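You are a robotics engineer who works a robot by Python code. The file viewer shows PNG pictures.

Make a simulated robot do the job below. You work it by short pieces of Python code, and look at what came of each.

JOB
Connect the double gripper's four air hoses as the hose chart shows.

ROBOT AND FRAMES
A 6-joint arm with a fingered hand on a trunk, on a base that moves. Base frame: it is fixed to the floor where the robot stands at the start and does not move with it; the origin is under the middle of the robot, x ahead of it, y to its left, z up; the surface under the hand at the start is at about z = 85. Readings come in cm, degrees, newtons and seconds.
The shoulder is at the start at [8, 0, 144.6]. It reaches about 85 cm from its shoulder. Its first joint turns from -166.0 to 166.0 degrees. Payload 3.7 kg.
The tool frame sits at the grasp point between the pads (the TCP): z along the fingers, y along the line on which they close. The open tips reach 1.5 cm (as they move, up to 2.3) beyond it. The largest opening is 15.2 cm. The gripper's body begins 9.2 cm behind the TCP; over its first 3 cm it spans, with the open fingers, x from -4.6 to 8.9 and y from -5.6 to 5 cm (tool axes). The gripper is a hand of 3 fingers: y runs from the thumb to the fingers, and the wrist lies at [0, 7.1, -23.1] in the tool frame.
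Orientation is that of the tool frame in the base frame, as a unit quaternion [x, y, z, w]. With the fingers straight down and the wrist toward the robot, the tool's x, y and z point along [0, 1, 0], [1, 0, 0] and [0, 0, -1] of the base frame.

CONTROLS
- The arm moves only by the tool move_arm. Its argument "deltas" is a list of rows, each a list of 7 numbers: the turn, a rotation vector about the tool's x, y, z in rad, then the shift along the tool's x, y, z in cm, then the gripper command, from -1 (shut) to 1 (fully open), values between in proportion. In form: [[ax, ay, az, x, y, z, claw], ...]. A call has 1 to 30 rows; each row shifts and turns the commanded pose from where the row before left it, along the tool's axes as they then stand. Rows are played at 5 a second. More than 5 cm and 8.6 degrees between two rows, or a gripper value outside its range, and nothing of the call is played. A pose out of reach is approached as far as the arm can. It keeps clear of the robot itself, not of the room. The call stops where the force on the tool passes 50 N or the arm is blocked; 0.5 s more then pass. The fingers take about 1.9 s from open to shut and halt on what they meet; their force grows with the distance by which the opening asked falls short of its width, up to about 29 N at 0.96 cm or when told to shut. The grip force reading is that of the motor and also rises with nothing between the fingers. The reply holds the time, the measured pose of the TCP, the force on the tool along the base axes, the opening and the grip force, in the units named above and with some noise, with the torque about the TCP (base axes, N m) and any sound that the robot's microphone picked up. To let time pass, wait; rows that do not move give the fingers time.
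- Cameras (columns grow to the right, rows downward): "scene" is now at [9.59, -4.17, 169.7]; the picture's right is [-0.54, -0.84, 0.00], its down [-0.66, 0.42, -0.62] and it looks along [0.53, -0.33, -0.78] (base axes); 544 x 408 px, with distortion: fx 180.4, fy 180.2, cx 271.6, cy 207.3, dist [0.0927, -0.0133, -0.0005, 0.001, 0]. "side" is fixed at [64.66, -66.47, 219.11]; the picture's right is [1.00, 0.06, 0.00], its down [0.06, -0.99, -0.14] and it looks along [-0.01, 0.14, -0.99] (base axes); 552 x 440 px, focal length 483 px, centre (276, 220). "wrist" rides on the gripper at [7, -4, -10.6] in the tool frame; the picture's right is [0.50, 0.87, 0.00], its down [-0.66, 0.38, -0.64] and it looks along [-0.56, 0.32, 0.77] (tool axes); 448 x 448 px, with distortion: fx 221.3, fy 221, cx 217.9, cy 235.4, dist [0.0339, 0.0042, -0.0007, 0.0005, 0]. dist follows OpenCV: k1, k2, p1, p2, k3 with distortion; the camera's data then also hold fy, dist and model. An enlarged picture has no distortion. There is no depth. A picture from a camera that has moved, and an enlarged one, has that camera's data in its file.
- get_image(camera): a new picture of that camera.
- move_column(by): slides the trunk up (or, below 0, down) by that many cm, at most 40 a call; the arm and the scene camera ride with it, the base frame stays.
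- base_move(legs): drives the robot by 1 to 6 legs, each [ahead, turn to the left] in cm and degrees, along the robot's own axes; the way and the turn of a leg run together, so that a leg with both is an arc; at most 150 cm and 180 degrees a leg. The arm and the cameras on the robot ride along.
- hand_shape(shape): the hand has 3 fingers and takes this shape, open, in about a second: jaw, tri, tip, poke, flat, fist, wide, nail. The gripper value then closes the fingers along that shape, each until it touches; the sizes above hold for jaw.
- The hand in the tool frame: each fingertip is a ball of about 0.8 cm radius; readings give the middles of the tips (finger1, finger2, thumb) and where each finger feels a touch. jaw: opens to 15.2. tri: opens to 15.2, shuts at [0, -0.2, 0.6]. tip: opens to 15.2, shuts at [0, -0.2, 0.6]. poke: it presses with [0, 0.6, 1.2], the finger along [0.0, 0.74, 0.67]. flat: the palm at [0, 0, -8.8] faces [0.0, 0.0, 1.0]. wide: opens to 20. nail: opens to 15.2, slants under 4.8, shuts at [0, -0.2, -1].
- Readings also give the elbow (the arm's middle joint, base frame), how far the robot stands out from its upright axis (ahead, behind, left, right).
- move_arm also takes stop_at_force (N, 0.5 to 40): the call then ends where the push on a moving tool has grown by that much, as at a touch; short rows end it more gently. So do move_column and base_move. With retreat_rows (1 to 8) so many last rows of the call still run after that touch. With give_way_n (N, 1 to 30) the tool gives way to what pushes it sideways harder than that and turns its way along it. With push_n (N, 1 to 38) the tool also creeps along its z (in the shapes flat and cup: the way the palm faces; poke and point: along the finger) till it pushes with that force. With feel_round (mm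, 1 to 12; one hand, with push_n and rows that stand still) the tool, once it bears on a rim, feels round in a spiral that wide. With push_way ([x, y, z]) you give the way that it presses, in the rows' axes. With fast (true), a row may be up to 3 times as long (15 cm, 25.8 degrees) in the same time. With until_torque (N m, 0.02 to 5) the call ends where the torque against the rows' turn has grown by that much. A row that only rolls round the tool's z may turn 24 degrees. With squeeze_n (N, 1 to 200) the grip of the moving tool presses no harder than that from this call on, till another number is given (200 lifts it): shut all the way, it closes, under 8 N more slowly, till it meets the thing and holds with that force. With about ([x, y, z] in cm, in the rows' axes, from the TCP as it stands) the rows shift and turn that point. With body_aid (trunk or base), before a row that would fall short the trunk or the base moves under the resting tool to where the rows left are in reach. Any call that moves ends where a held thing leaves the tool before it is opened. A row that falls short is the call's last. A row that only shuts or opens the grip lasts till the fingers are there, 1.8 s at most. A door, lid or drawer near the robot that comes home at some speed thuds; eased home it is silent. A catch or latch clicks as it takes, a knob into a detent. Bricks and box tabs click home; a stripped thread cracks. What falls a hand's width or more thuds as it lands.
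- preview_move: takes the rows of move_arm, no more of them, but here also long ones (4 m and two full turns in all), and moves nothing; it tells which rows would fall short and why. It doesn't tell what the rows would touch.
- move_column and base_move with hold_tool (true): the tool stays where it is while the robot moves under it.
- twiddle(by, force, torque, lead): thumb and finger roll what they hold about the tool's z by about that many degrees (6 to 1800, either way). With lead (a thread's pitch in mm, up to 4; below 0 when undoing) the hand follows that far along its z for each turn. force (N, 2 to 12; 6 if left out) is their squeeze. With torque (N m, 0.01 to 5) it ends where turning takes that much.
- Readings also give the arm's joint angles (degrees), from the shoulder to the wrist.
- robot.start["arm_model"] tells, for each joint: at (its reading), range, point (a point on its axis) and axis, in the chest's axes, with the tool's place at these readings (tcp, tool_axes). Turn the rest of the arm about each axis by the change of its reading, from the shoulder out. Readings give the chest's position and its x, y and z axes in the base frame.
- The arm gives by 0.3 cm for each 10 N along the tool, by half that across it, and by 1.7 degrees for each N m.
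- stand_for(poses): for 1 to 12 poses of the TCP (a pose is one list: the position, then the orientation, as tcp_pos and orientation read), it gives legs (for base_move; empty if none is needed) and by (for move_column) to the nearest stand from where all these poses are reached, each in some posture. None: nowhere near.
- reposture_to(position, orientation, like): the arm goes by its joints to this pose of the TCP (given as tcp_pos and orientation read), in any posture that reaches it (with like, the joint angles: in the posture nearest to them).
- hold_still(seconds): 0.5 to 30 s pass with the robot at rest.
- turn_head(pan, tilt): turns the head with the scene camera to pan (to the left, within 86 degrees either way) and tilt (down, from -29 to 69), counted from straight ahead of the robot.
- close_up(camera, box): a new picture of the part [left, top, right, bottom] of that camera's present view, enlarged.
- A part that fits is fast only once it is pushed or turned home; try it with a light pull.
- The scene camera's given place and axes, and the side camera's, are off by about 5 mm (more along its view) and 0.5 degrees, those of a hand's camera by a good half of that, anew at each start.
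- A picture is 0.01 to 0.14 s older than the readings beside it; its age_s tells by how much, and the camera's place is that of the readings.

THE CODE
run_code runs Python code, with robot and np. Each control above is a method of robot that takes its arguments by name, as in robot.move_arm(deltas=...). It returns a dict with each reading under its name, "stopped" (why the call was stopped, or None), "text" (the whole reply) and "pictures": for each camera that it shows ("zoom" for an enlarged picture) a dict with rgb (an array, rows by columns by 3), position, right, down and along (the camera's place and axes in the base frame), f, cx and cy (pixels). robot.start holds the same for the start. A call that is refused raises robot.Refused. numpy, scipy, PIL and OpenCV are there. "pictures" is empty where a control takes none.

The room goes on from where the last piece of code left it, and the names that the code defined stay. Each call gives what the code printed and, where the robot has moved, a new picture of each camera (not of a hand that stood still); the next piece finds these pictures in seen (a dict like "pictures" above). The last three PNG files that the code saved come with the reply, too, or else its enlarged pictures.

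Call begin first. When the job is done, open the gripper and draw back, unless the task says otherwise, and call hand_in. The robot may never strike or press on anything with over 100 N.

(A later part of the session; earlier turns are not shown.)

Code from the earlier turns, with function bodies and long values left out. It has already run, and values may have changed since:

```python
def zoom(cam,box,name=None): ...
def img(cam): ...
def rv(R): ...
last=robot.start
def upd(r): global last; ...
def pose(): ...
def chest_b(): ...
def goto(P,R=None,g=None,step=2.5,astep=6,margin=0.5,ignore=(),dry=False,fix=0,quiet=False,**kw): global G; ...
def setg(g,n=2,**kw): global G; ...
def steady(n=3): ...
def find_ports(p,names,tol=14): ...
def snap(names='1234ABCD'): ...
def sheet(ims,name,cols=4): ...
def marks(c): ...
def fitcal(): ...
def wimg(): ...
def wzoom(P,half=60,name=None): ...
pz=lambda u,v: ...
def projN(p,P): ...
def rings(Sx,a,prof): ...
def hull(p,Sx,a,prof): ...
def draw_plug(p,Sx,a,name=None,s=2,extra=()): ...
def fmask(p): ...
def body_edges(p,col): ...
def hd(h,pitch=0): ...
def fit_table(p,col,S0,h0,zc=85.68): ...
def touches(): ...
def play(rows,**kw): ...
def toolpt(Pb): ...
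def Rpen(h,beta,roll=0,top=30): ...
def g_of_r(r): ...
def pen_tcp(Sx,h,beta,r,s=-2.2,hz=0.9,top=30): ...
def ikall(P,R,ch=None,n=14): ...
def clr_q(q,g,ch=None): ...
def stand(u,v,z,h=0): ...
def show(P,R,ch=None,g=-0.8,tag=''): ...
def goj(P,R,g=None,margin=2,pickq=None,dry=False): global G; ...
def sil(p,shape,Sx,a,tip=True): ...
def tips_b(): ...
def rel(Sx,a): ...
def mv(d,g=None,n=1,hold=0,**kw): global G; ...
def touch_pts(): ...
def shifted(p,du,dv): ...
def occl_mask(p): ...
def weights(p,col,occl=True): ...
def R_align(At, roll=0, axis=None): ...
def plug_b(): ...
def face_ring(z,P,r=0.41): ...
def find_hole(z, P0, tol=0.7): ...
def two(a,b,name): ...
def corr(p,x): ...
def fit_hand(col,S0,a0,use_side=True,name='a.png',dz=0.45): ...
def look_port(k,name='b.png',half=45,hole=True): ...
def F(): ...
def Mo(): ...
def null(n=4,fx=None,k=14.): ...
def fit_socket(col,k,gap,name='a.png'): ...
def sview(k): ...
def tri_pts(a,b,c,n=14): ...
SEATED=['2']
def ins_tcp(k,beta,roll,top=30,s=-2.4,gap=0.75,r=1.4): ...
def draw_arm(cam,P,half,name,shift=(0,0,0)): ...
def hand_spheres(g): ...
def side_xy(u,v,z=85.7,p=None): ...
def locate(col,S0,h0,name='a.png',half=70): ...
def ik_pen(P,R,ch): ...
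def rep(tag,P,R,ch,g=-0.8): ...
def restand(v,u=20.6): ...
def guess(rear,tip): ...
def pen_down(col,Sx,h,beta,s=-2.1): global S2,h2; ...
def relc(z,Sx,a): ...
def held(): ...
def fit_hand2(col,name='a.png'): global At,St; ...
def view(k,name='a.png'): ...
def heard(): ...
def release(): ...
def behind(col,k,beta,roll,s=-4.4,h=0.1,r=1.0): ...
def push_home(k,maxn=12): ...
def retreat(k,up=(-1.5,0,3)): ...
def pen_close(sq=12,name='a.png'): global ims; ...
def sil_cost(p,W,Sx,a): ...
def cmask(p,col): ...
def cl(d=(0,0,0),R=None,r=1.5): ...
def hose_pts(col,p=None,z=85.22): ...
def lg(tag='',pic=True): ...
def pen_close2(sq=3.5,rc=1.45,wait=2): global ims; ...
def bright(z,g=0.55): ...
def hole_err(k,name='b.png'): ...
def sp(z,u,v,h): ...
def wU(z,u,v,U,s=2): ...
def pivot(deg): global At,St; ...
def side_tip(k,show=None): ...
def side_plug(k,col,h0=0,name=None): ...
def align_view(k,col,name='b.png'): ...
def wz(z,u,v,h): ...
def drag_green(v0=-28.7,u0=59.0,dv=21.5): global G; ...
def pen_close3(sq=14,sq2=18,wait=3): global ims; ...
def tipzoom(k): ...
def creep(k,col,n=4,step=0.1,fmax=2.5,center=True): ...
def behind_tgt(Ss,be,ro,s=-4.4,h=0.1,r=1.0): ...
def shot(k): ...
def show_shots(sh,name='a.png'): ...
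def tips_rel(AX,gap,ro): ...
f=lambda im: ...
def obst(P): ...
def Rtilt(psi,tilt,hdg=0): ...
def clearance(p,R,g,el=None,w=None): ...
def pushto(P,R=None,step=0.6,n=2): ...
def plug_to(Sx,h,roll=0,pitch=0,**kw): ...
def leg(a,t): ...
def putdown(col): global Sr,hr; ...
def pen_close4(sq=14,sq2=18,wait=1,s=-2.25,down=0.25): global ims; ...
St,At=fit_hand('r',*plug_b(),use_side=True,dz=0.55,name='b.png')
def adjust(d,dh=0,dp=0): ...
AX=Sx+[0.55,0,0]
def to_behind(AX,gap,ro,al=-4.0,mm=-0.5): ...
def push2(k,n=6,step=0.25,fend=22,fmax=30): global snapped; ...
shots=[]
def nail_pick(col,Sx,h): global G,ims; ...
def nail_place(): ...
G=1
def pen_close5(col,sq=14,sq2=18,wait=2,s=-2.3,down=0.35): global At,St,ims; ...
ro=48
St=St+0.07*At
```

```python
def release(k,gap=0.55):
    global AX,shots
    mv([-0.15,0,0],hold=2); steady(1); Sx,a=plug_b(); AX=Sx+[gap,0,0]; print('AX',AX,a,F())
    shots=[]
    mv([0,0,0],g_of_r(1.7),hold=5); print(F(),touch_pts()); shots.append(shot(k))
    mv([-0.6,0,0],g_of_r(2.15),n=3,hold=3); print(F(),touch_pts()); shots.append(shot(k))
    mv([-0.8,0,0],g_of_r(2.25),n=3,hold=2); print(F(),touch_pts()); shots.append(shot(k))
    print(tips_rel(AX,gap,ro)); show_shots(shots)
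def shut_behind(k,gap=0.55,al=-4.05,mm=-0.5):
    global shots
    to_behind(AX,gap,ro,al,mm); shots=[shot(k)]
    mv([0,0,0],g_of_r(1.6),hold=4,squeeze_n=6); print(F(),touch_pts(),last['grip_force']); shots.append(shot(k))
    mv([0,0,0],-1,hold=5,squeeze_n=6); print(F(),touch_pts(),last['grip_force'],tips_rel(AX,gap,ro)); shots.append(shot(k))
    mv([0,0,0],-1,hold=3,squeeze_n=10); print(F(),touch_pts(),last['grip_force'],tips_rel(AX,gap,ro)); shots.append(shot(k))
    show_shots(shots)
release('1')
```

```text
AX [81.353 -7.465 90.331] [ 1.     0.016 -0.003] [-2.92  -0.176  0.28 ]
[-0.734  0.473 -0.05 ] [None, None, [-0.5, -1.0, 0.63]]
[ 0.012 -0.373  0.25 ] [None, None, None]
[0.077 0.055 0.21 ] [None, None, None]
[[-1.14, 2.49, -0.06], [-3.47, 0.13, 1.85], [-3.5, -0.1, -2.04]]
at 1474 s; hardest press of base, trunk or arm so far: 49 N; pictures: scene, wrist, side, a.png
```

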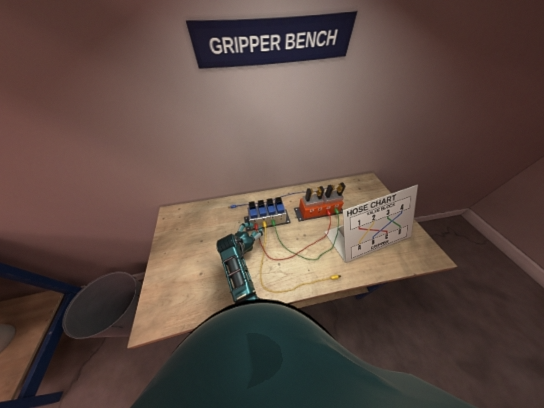

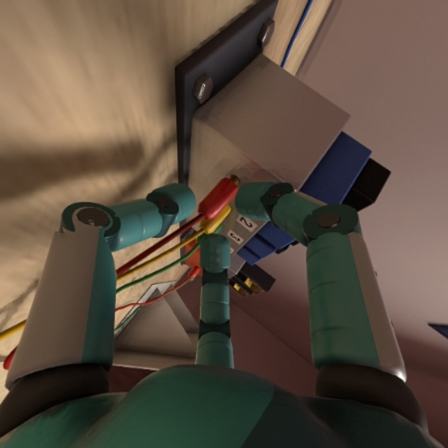

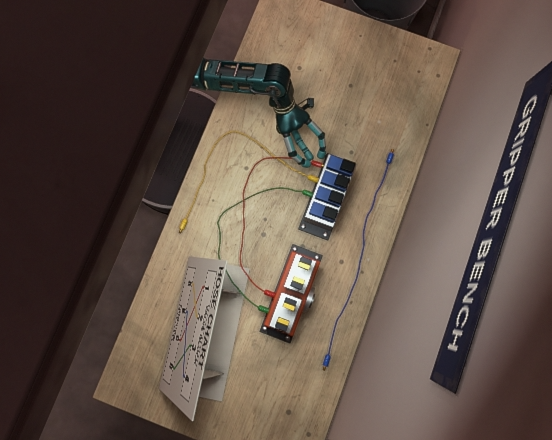

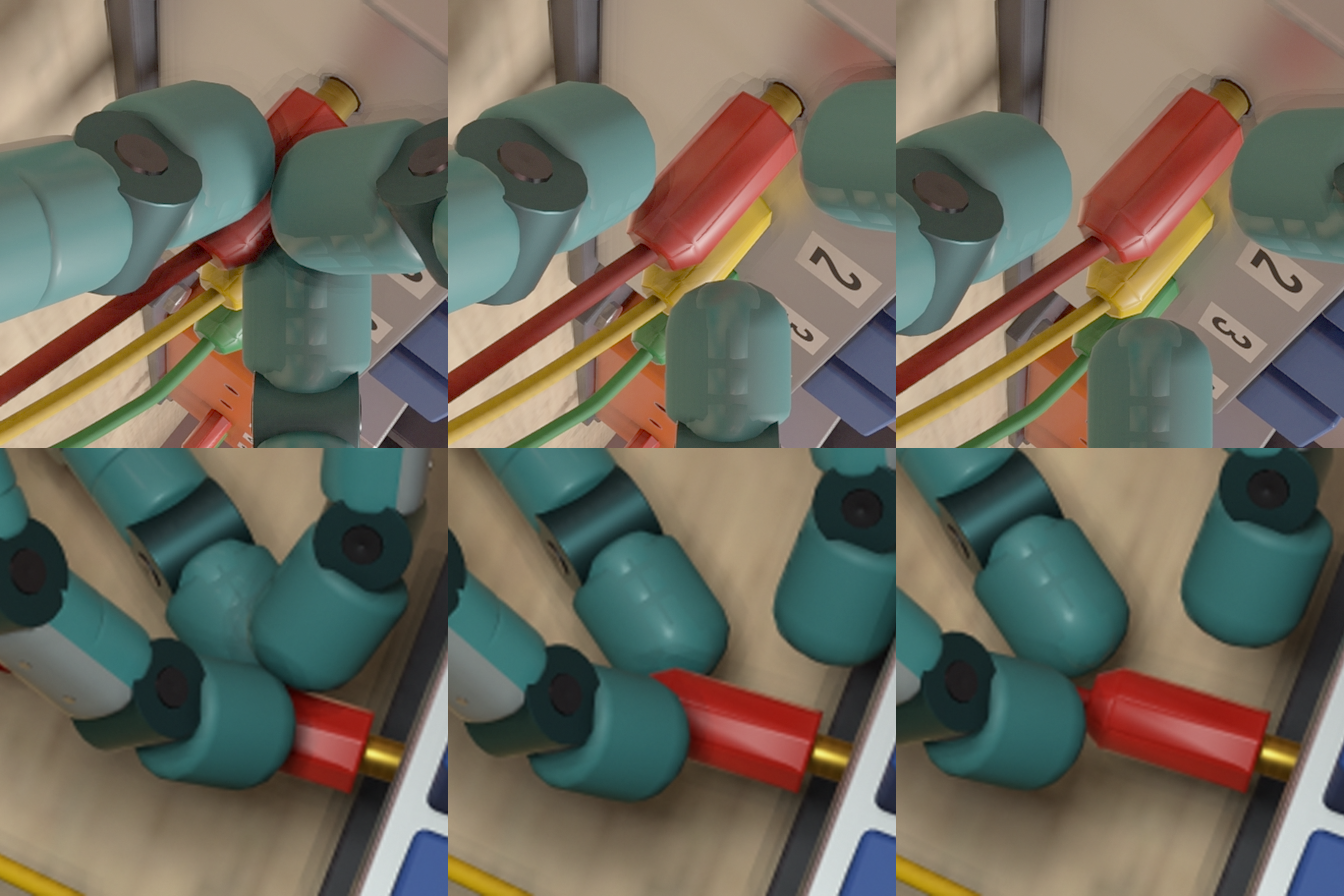

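```python
shut_behind('1',0.55,-4.1,-0.6)
```

```text
clear [-0.6 -0.5 -0.3] 0.01 {'table': (2.0, 9), 'valve': (1.9, 0), 'plugs': (2.0, 4)}
[[-1.85, 1.84, 0.0], [-4.17, -0.52, 1.92], [-4.21, -0.74, -1.98]] [0.062 0.271 0.28 ]
[ 0.02  -0.098  0.04 ] [None, None, None] 0.0
[-1.324  0.887  0.19 ] [[0.78, 0.38, 1.33], None, None] 5.0 [[-2.77, 1.02, -0.02], [-3.55, -0.22, 0.75], [-3.54, -0.04, -0.47]]
[-2.515  1.552  0.49 ] [[0.72, 0.38, 1.22], None, None] 5.4 [[-2.77, 1.02, -0.02], [-3.55, -0.22, 0.75], [-3.54, -0.04, -0.47]]
at 1480 s; hardest press of base, trunk or arm so far: 49 N; pictures: scene, wrist, side, a.png
```

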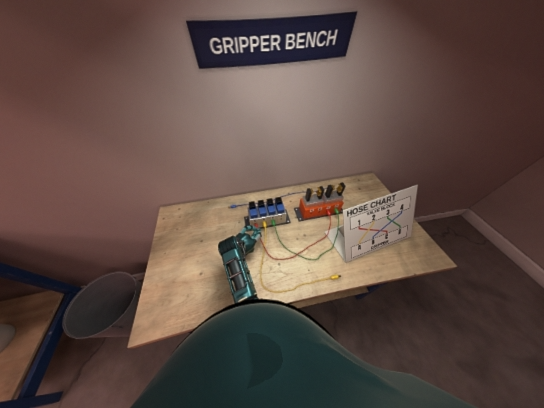

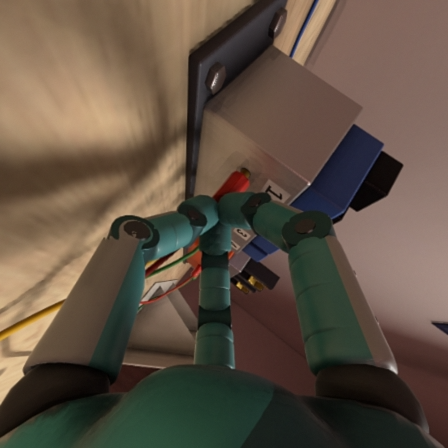

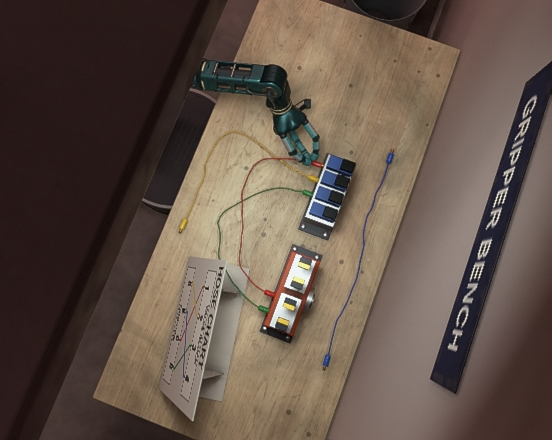

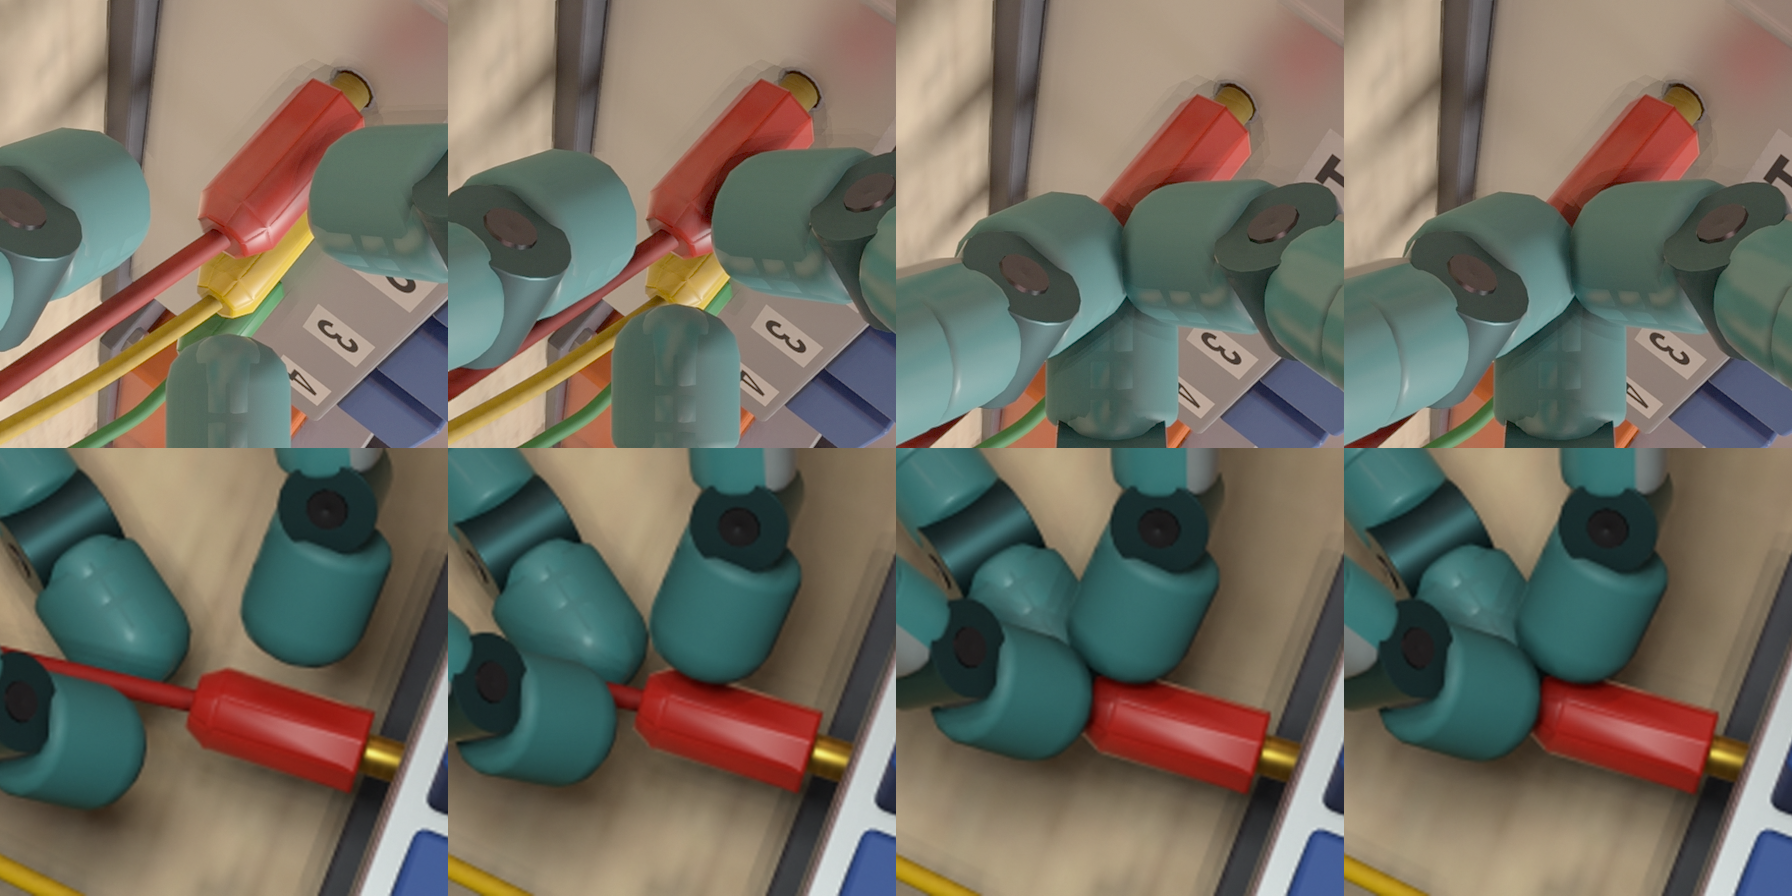

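```python
snapped=False
mv([0,0.08,0.05],hold=2); push2('1',4)
```

```text
0 [-4.9  1.   0.3] [76.989 -6.981 90.76 ] 5.3 [True, False, False] []
1 [-7.6  0.7  0.2] [76.849 -6.868 90.66 ] 4.6 [True, False, False] []
2 [-9.5  0.9  0.8] [77.004 -6.861 90.77 ] 5.2 [True, False, False] []
3 [-10.8   1.    0.3] [77.25 -6.91 90.65] 5.2 [True, False, False] []
at 1485 s; hardest press of base, trunk or arm so far: 49 N; pictures: scene, wrist, side, a.png
```

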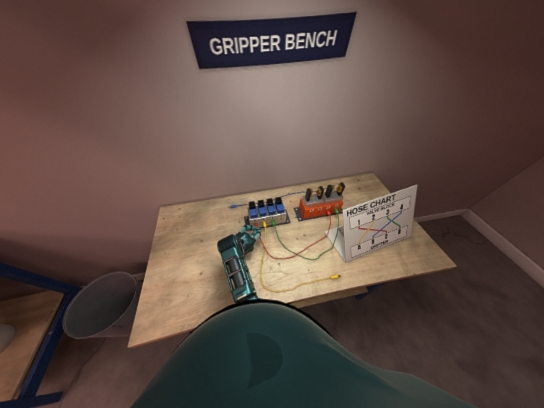

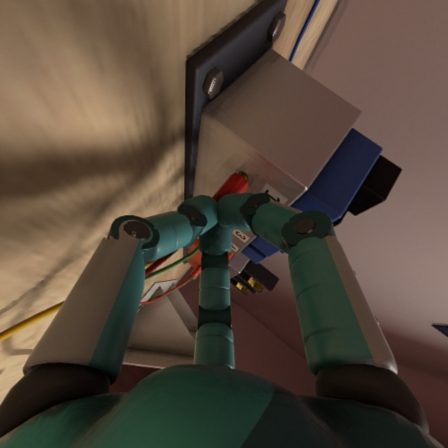

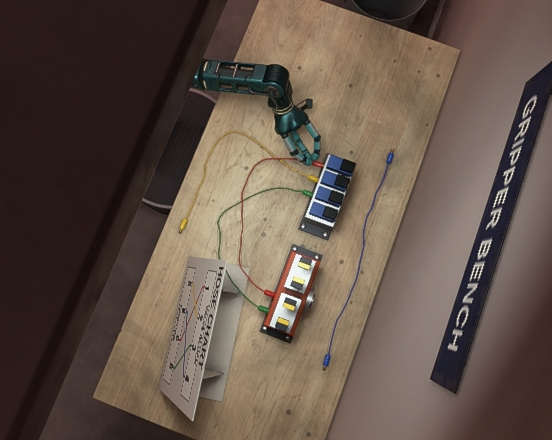

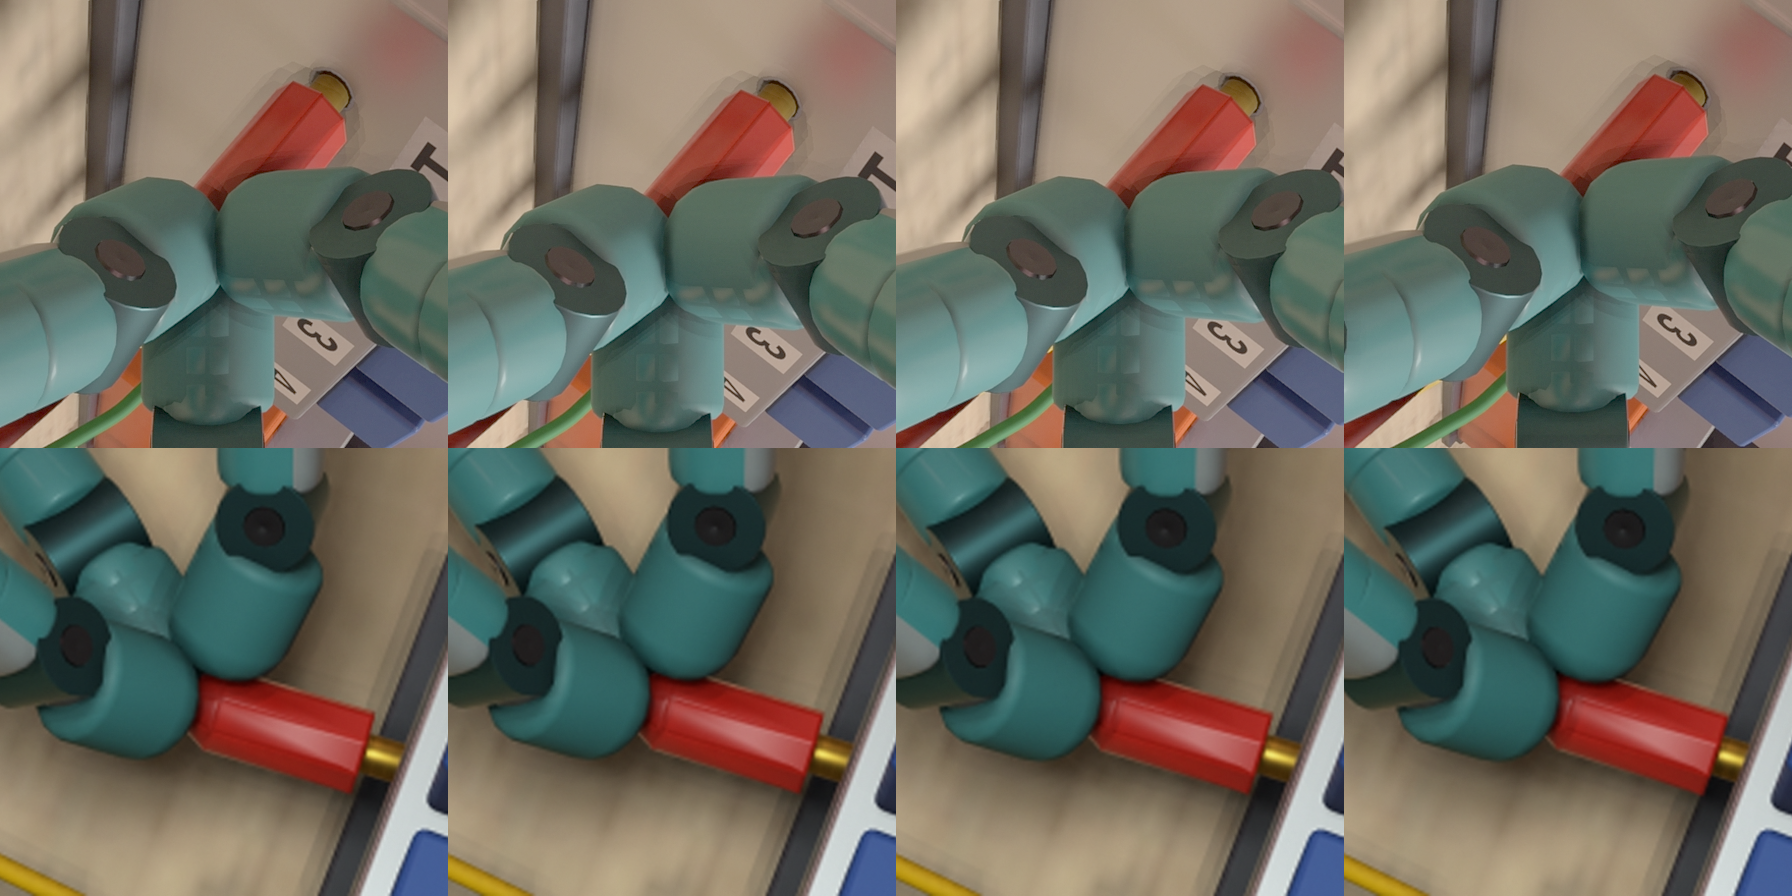

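```python
push2('1',6,fend=17,fmax=26); print(snapped)
```

```text
0 [-14.    0.9   0.6] [77.196 -6.739 90.76 ] 5.4 [True, True, True] []
1 [-11.2   1.2  -0.7] [77.605 -6.706 90.66 ] 5.1 [True, True, True] ['heard: snap']
2 [-15.    2.1   1.2] [77.65  -6.681 90.62 ] 4.6 [True, True, True] []
3 [-18.    1.5   0.4] [77.651 -6.618 90.71 ] 5.5 [True, True, True] []
True
at 1489 s; hardest press of base, trunk or arm so far: 49 N; pictures: scene, wrist, side, a.png
```

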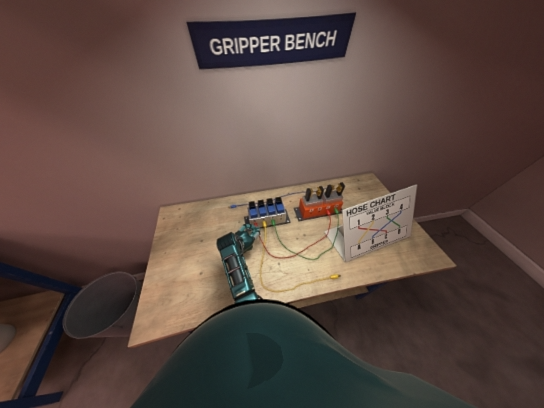

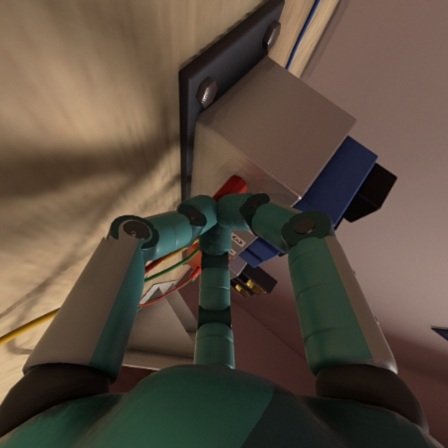

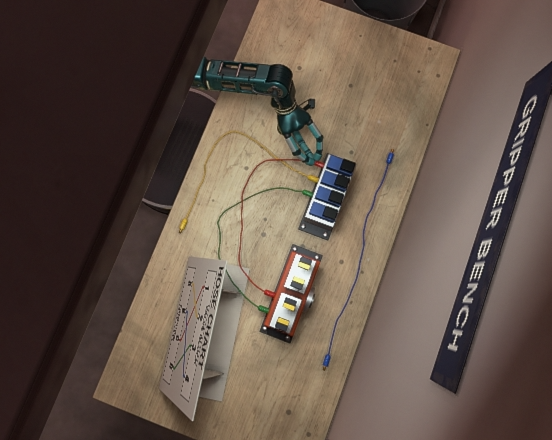

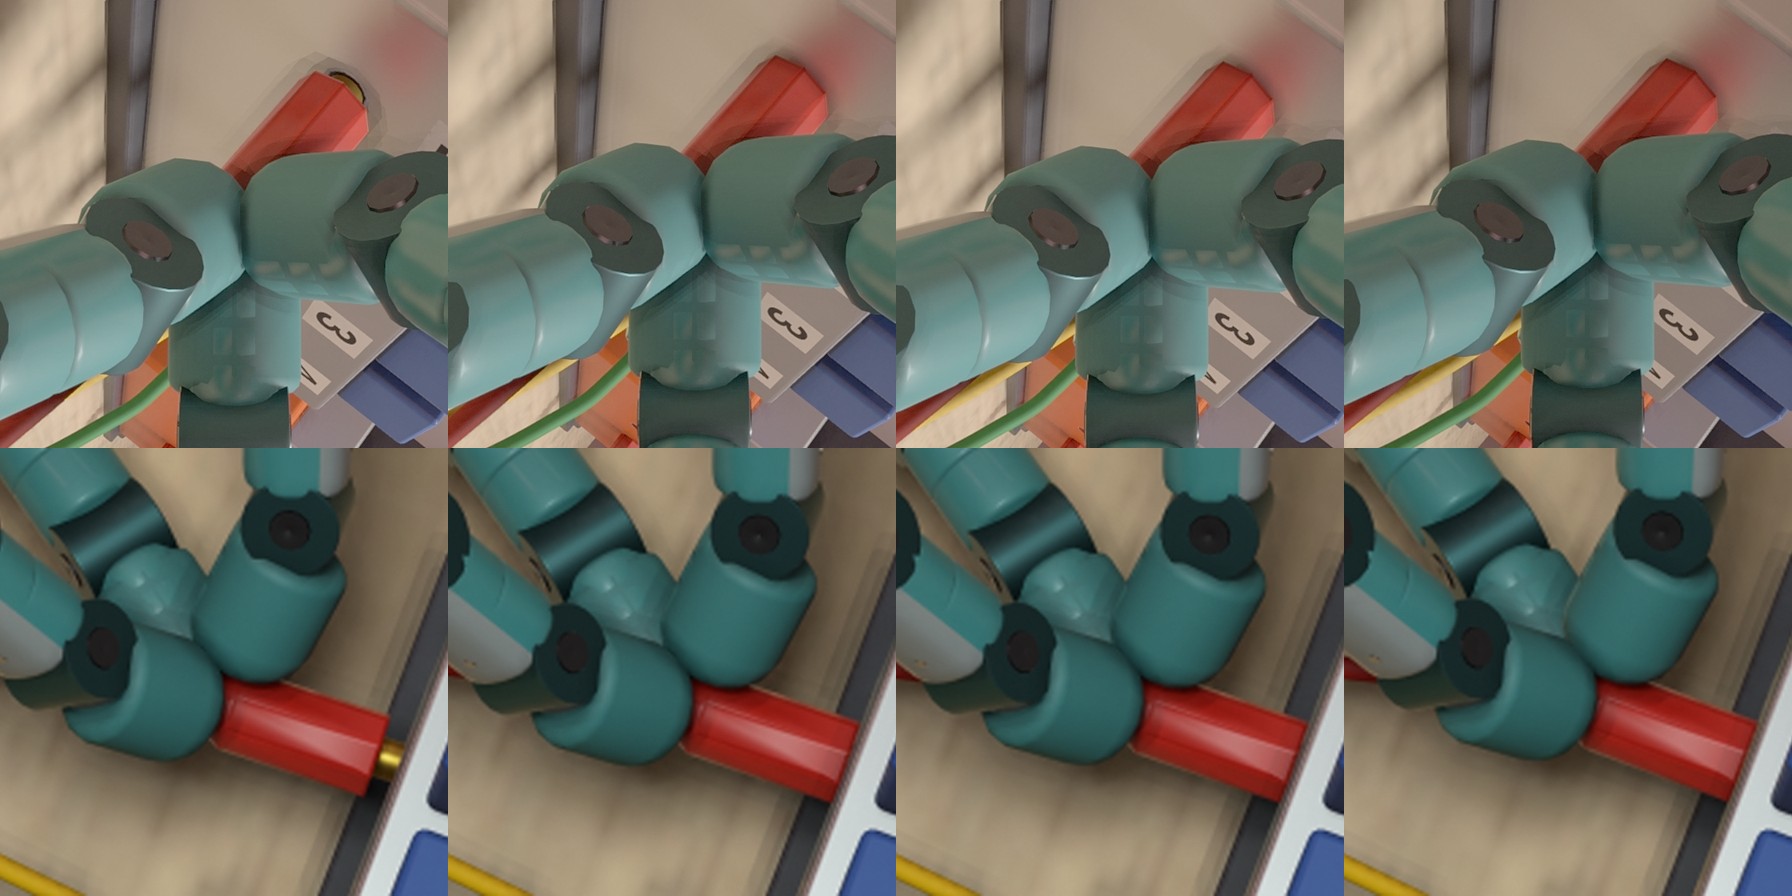

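```python
def leave(k):
    SEATED.append(k); shots=[]
    for i in range(3): mv([-0.7,0,0],n=2,hold=1); print(F().round(1),end=' ')
    mv([-0.4,0,0],g_of_r(2.2),n=2,hold=4); print(F(),touch_pts()); shots.append(shot(k))
    m=np.array([0,np.sin(np.radians(ro)),np.cos(np.radians(ro))])
    p,R=pose(); goto(p+3.0*m,step=0.8,ignore=('plugs',),quiet=True); print(F()); shots.append(shot(k))
    p,R=pose(); goto(p+3*m+[0,0,1.5],step=0.8,quiet=True); print(F()); shots.append(shot(k)); show_shots(shots)
leave('1')
p,R=pose(); goto(p+[-2,2,5],quiet=True)
S=img('side'); zoom('side',[375,140,405,172],'b.png'); Sg,hg=guess((389.3,163.5),(392.2,150)); Cb=Sg-1.5*hd(hg)
for cz in (110,114,118,124):
    ch=stand(21.05,-3.3,cz,-2.6)
    for t in (4,7,10,14):
        s=[q for q in ikall(Cb+[-0.3,0,-0.6],Rtilt(hg-2,t,3),ch) if q[5]<0]
        if s: print(cz,t,s[0].round(0),{k:(round(v[0],1),v[1]) for k,v in clr_q(s[0],g_of_r(2.75),ch).items() if v[0]<6})
```

```text
[-9.  -0.3  0.6] [-2.2  0.6 -0.4] [ 5.1 -0.1 -0.8] [-0.368 -0.062  0.14 ] [None, None, None]
[0.042 0.537 1.4  ]
[-1.294  0.121 -0.6  ]
guess [98.268  3.465 85.68 ] 97.00806915596166
at 1498 s; hardest press of base, trunk or arm so far: 49 N; pictures: scene, wrist, side, a.png, b.png
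```

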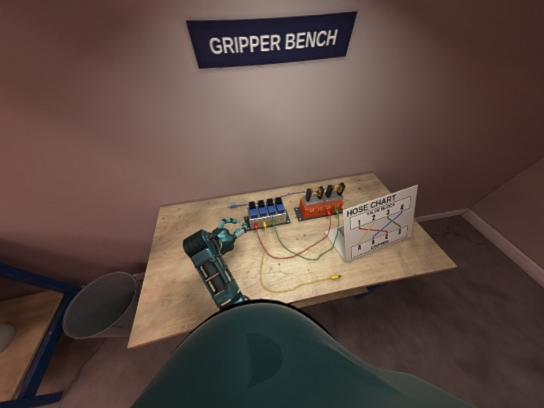

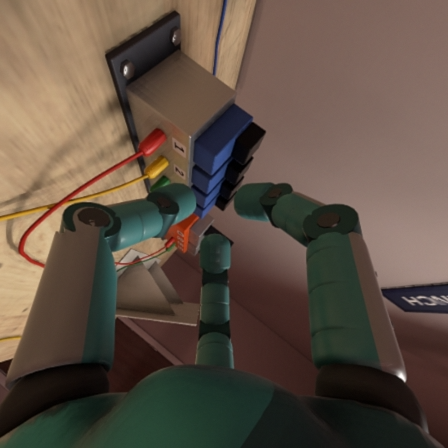

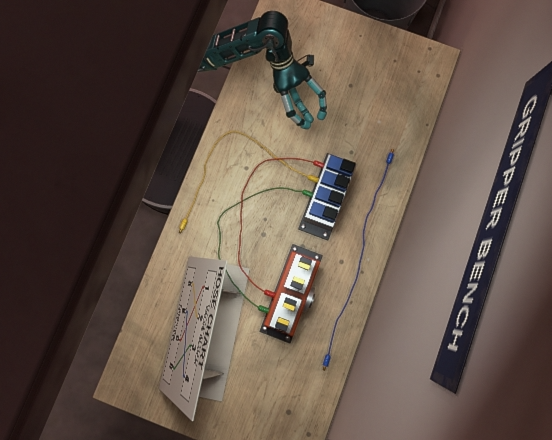

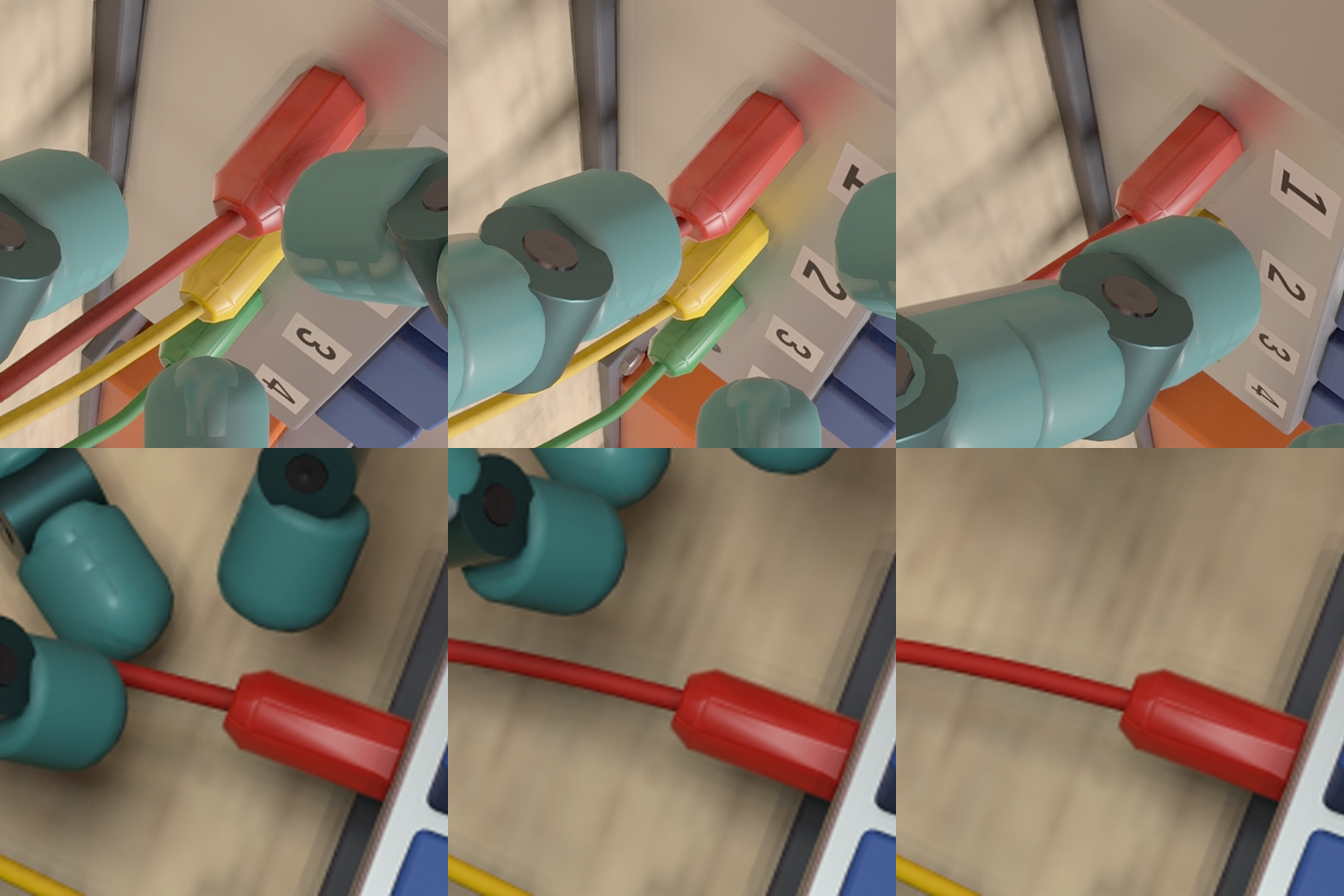

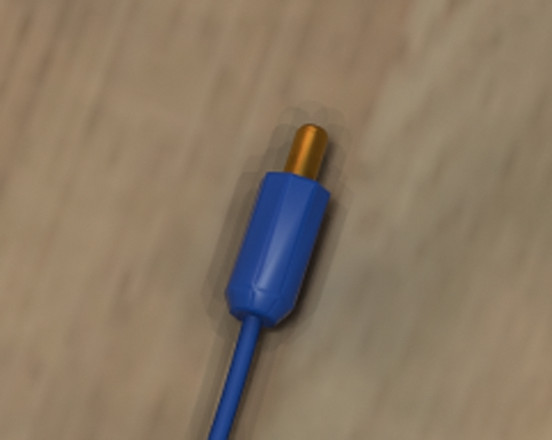

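```python
for (u,v) in ((21.05,-3.3),):
  for cz in (110,114,118):
    ch=stand(u,v,cz,-2.6)
    for psi in (75,82,88):
        for t in (4,7,10,14):
            s=[q for q in ikall(Cb+[-0.3,0,-0.6],Rtilt(psi,t,3),ch) if q[5]<0]
            if s: print(v,cz,psi,t,s[0].round(0),{k:(round(x[0],1),x[1]) for k,x in clr_q(s[0],g_of_r(2.75),ch).items() if x[0]<6}); break
```

```text
-3.3 110 75 7 [ -10.   74.    0.   31.  -16.  -61. -155.] {'table': (-0.8, 0), 'valve': (3.9, 2), 'wall': (4.9, 10)}
-3.3 110 82 7 [  -9.   73.    0.   34.  -11.  -61. -164.] {'table': (-0.8, 0), 'valve': (4.3, 2), 'wall': (4.8, 10)}
-3.3 110 88 4 [  -8.   82.    0.   13.   -6.  -52. -170.] {'table': (-0.8, 0), 'valve': (4.8, 2), 'wall': (4.6, 10)}
-3.3 114 75 7 [ -10.   72.    0.   26.  -18.  -54. -153.] {'table': (-0.8, 0), 'valve': (3.9, 2), 'wall': (4.9, 10)}
-3.3 114 82 7 [  -9.   70.    0.   30.  -12.  -55. -163.] {'table': (-0.8, 0), 'valve': (4.3, 2), 'wall': (4.8, 10)}
-3.3 114 88 7 [  -8.   70.    0.   32.   -6.  -55. -171.] {'table': (-0.8, 0), 'valve': (4.7, 2), 'wall': (4.8, 10)}
-3.3 118 75 10 [ -10.   65.    0.   32.  -19.  -51. -151.] {'table': (-0.8, 0), 'valve': (3.6, 2), 'wall': (5.2, 10)}
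-3.3 118 82 7 [  -9.   72.    0.   17.  -14.  -44. -159.] {'table': (-0.8, 0), 'valve': (4.3, 2), 'wall': (4.8, 10)}
-3.3 118 88 7 [  -8.   70.    0.   22.   -7.  -45. -169.] {'table': (-0.8, 0), 'valve': (4.7, 2), 'wall': (4.8, 10)}
at 1498 s; hardest press of base, trunk or arm so far: 49 N; pictures: none, as the robot has not moved
```

```python
def column(by,margin=2):
    c,Rc=chest_b(); q=last['joint angles']; mn={}
    for t in np.linspace(0.1,1,6):
        for k,v in clr_q(q,G,(c+[0,0,by*t],Rc)).items():
            if k not in mn or v[0]<mn[k][0]: mn[k]=v
    bad={k:v for k,v in mn.items() if v[0]<margin}
    if bad: raise RuntimeError('column clearance %s'%bad)
    upd(robot.move_column(by=float(by))); print('chest',chest_b()[0].round(1),'tcp',pose()[0],last['stopped'])
goj(None,None,pickq=[-15,35,0,115,0,-90,60],g=g_of_r(2.75))
goj(None,None,pickq=[-15,60,0,80,-10,-90,-165])
column(113-chest_b()[0][2])
for P,R,cz in [([94,20,90],Rtilt(87,12,10),113),([86,36,95],Rtilt(87,12,25),113),([83,38,120],Rtilt(87,14,30),133.5),([76,41,125],Rtilt(87,12,35),143),([66,40,128],Rtilt(87,15,40),147.5),([55,32,126],Rtilt(80,20,40),147.5)]:
    show(np.array(P,float),R,stand(21.05,-3.3,cz,-2.6),-1,str(P))
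```

```text
goj [-15.  35.   0. 115.   0. -90.  60.] {}
t 1500.5 tcp [ 89.409   1.433 128.52 ] psi -118.0 z [ 0.928 -0.359 -0.104] F [ 0.441 -0.072 -0.5  ] open 3.83 grip 0.1 q [-14.8, 35.0, 0.0, 115.4, 0.5, -90.3, 59.8]  
   > joints allow a turn about the tool's z of: [90.0, -250.0]
   > hardest press of base, trunk or arm so far: 49 N
   > stops so far: 1
  goj [ -15.   60.    0.   80.  -10.  -90. -165.] {}
t 1508.0 tcp [ 90.09    8.359 122.75 ] psi 85.0 z [ 0.185  0.07  -0.98 ] F [ 0.244 -0.448 -0.7  ] open 3.83 grip 0.1 q [-15.0, 60.3, 0.0, 79.0, -10.2, -89.6, -164.7]  
   > joints allow a turn about the tool's z of: [90.0, 0.0]
   > hardest press of base, trunk or arm so far: 49 N
   > stops so far: 1
chest [ 21.   -3.2 113. ] tcp [90.25  8.45 95.5 ] None
[94, 20, 90] [ -26.   68.    0.   47.  -20.  -67. -153.] {'table': (3.5, 0)}
[86, 36, 95] [ -42.   77.    0.   36.  -30.  -72. -137.] {}
[83, 38, 120] [ -46.   77.    0.   47.  -30.  -81. -138.] {}
[76, 41, 125] [ -52.   67.    0.   61.  -33.  -89. -136.] {}
[66, 40, 128] [ -60.   53.    0.   91.  -39. -102. -139.] {}
[55, 32, 126] none
at 1512 s; hardest press of base, trunk or arm so far: 49 N; pictures: scene, wrist, side
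```

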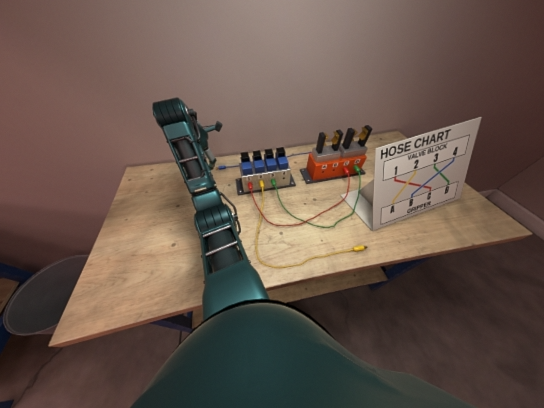

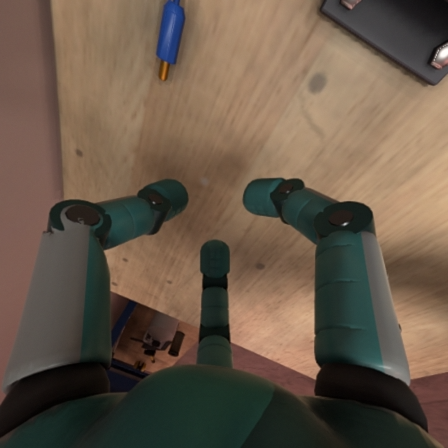

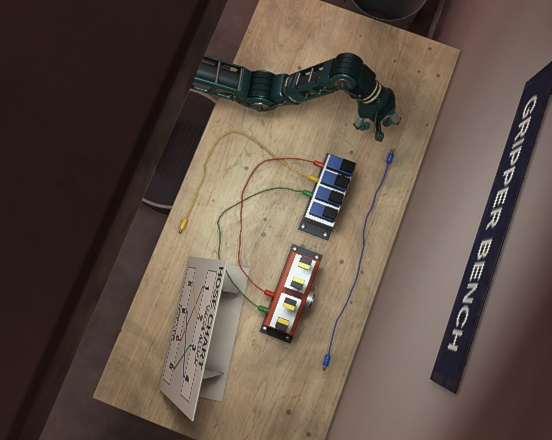

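```python
upd(robot.hand_shape(shape='nail')); G=1; mv([0,0,0],g_of_r(2.75),hold=5)
Rk=Rtilt(87,7,3)
goto(Cb+[-1.5,1,6],Rk,step=1.5,quiet=True)
goto(Cb+[-0.4,0,3.0],Rk,step=1.0)
COL='b'; Sr,hr=locate('b',Sg,hg,'a.png'); Cb=Sr-1.5*hd(hr)
show(Cb+[-0.3,0,-0.9],Rk,None,g_of_r(2.75))
```

```text
check: ikerr 0.00 qend [  -8.   72.    0.   36.   -6.  -62. -171.] {'table': (2.1, 0), 'valve': (4.3, 2), 'wall': (4.9, 10)}
t 1519.5 tcp [98.042  1.859 88.77 ] psi 86.9 z [ 0.125  0.004 -0.992] F [ 0.531 -0.358 -0.5  ] open 3.95 grip 0.0 q [-8.2, 71.9, 0.0, 36.8, -6.9, -62.2, -170.4]  
   > joints allow a turn about the tool's z of: [20.0, 0.0]
   > hardest press of base, trunk or arm so far: 49 N
   > stops so far: 1
plug shoulder [98.287  4.406 85.68 ] heading 92.0 fill 0.93
 [  -9.   70.    0.   32.   -8.  -56. -169.] {'table': (-0.8, 0)}
at 1520 s; hardest press of base, trunk or arm so far: 49 N; pictures: scene, wrist, side, a.png
```

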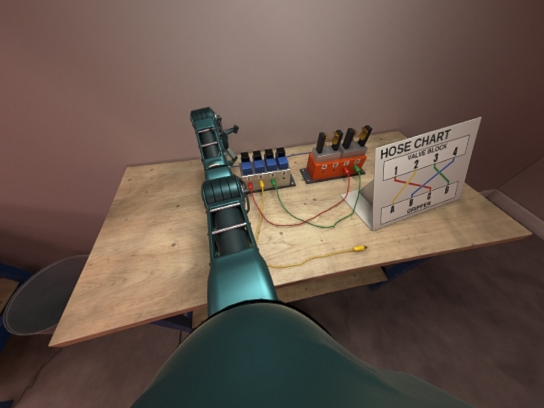

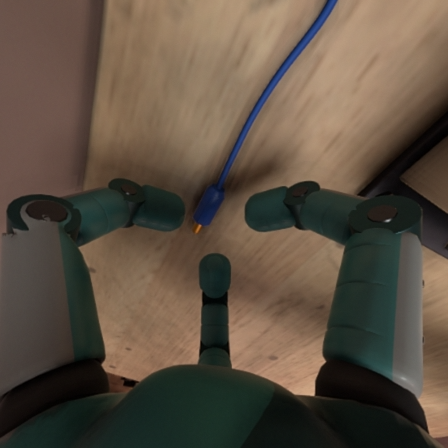

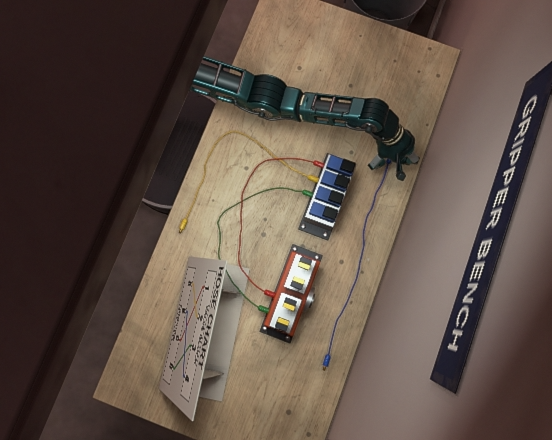

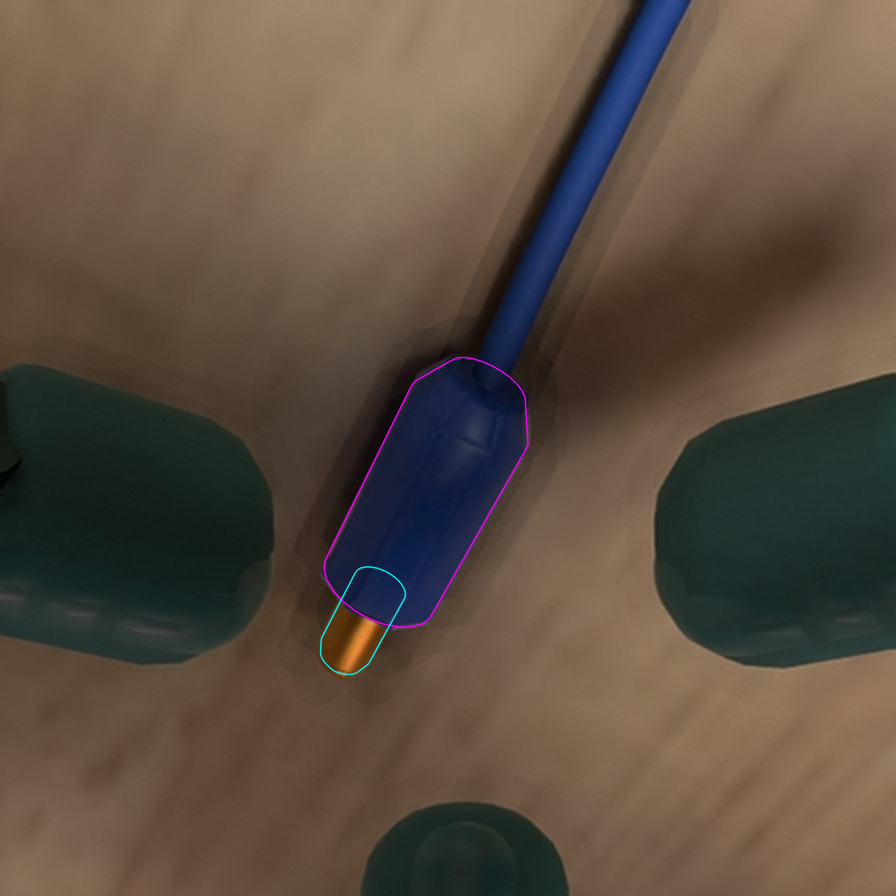

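```python
Rk=Rtilt(88,5.5,3); show(Cb+[-0.2,0,-0.9],Rk,None,g_of_r(2.75))
goto(Cb+[-0.2,0,2.6],Rk,step=1.0,quiet=True); steady(1); Sr,hr=locate('b',Sr,hr,'b.png')
nail_pick('b',Sr+[0.1,0,0],hr)
```

```text
[  -9.   75.    0.   22.   -7.  -52. -170.] {'table': (-0.8, 0)}
plug shoulder [98.25   4.443 85.68 ] heading 92.0 fill 0.96
True [98.102  2.946 84.88 ] [0.167 0.471 0.6  ]
down r [2.84 2.75 2.78] z [-1.   -0.9  -0.95] open 3.98 grip 0.2 F [0.2 0.5 0.6] [[1.83, 1.47, -0.19], None, None] sep 0.00 tipsep 4.77
shut r [1.38 1.6  1.81] z [-1.08 -1.05 -1.01] open 1.75 grip 6.4 F [-0.3  0.4  3. ] [[1.13, 0.34, -0.9], [-0.97, 0.47, -0.87], [0.09, -1.18, -1.13]] sep 1.98 tipsep 3.01
up r [1.38 1.6  1.86] z [-1.08 -1.05 -1.14] open 1.78 grip 6.0 F [-0.3 -0.5  0.3] [[1.15, 0.0, -1.08], [-0.91, 0.31, -0.98], [0.15, -1.2, -1.07]] sep 1.85 tipsep 3.06
sq r [1.2  1.36 1.79] z [-1.08 -1.11 -0.99] open 1.6 grip 12.2 F [-0.1  0.1 -0.3] [[0.94, 0.03, -0.97], [-0.92, 0.35, -1.02], [0.07, -1.21, -1.05]] sep 1.85 tipsep 2.78
at 1532 s; hardest press of base, trunk or arm so far: 49 N; pictures: scene, wrist, side, b.png, a.png
```

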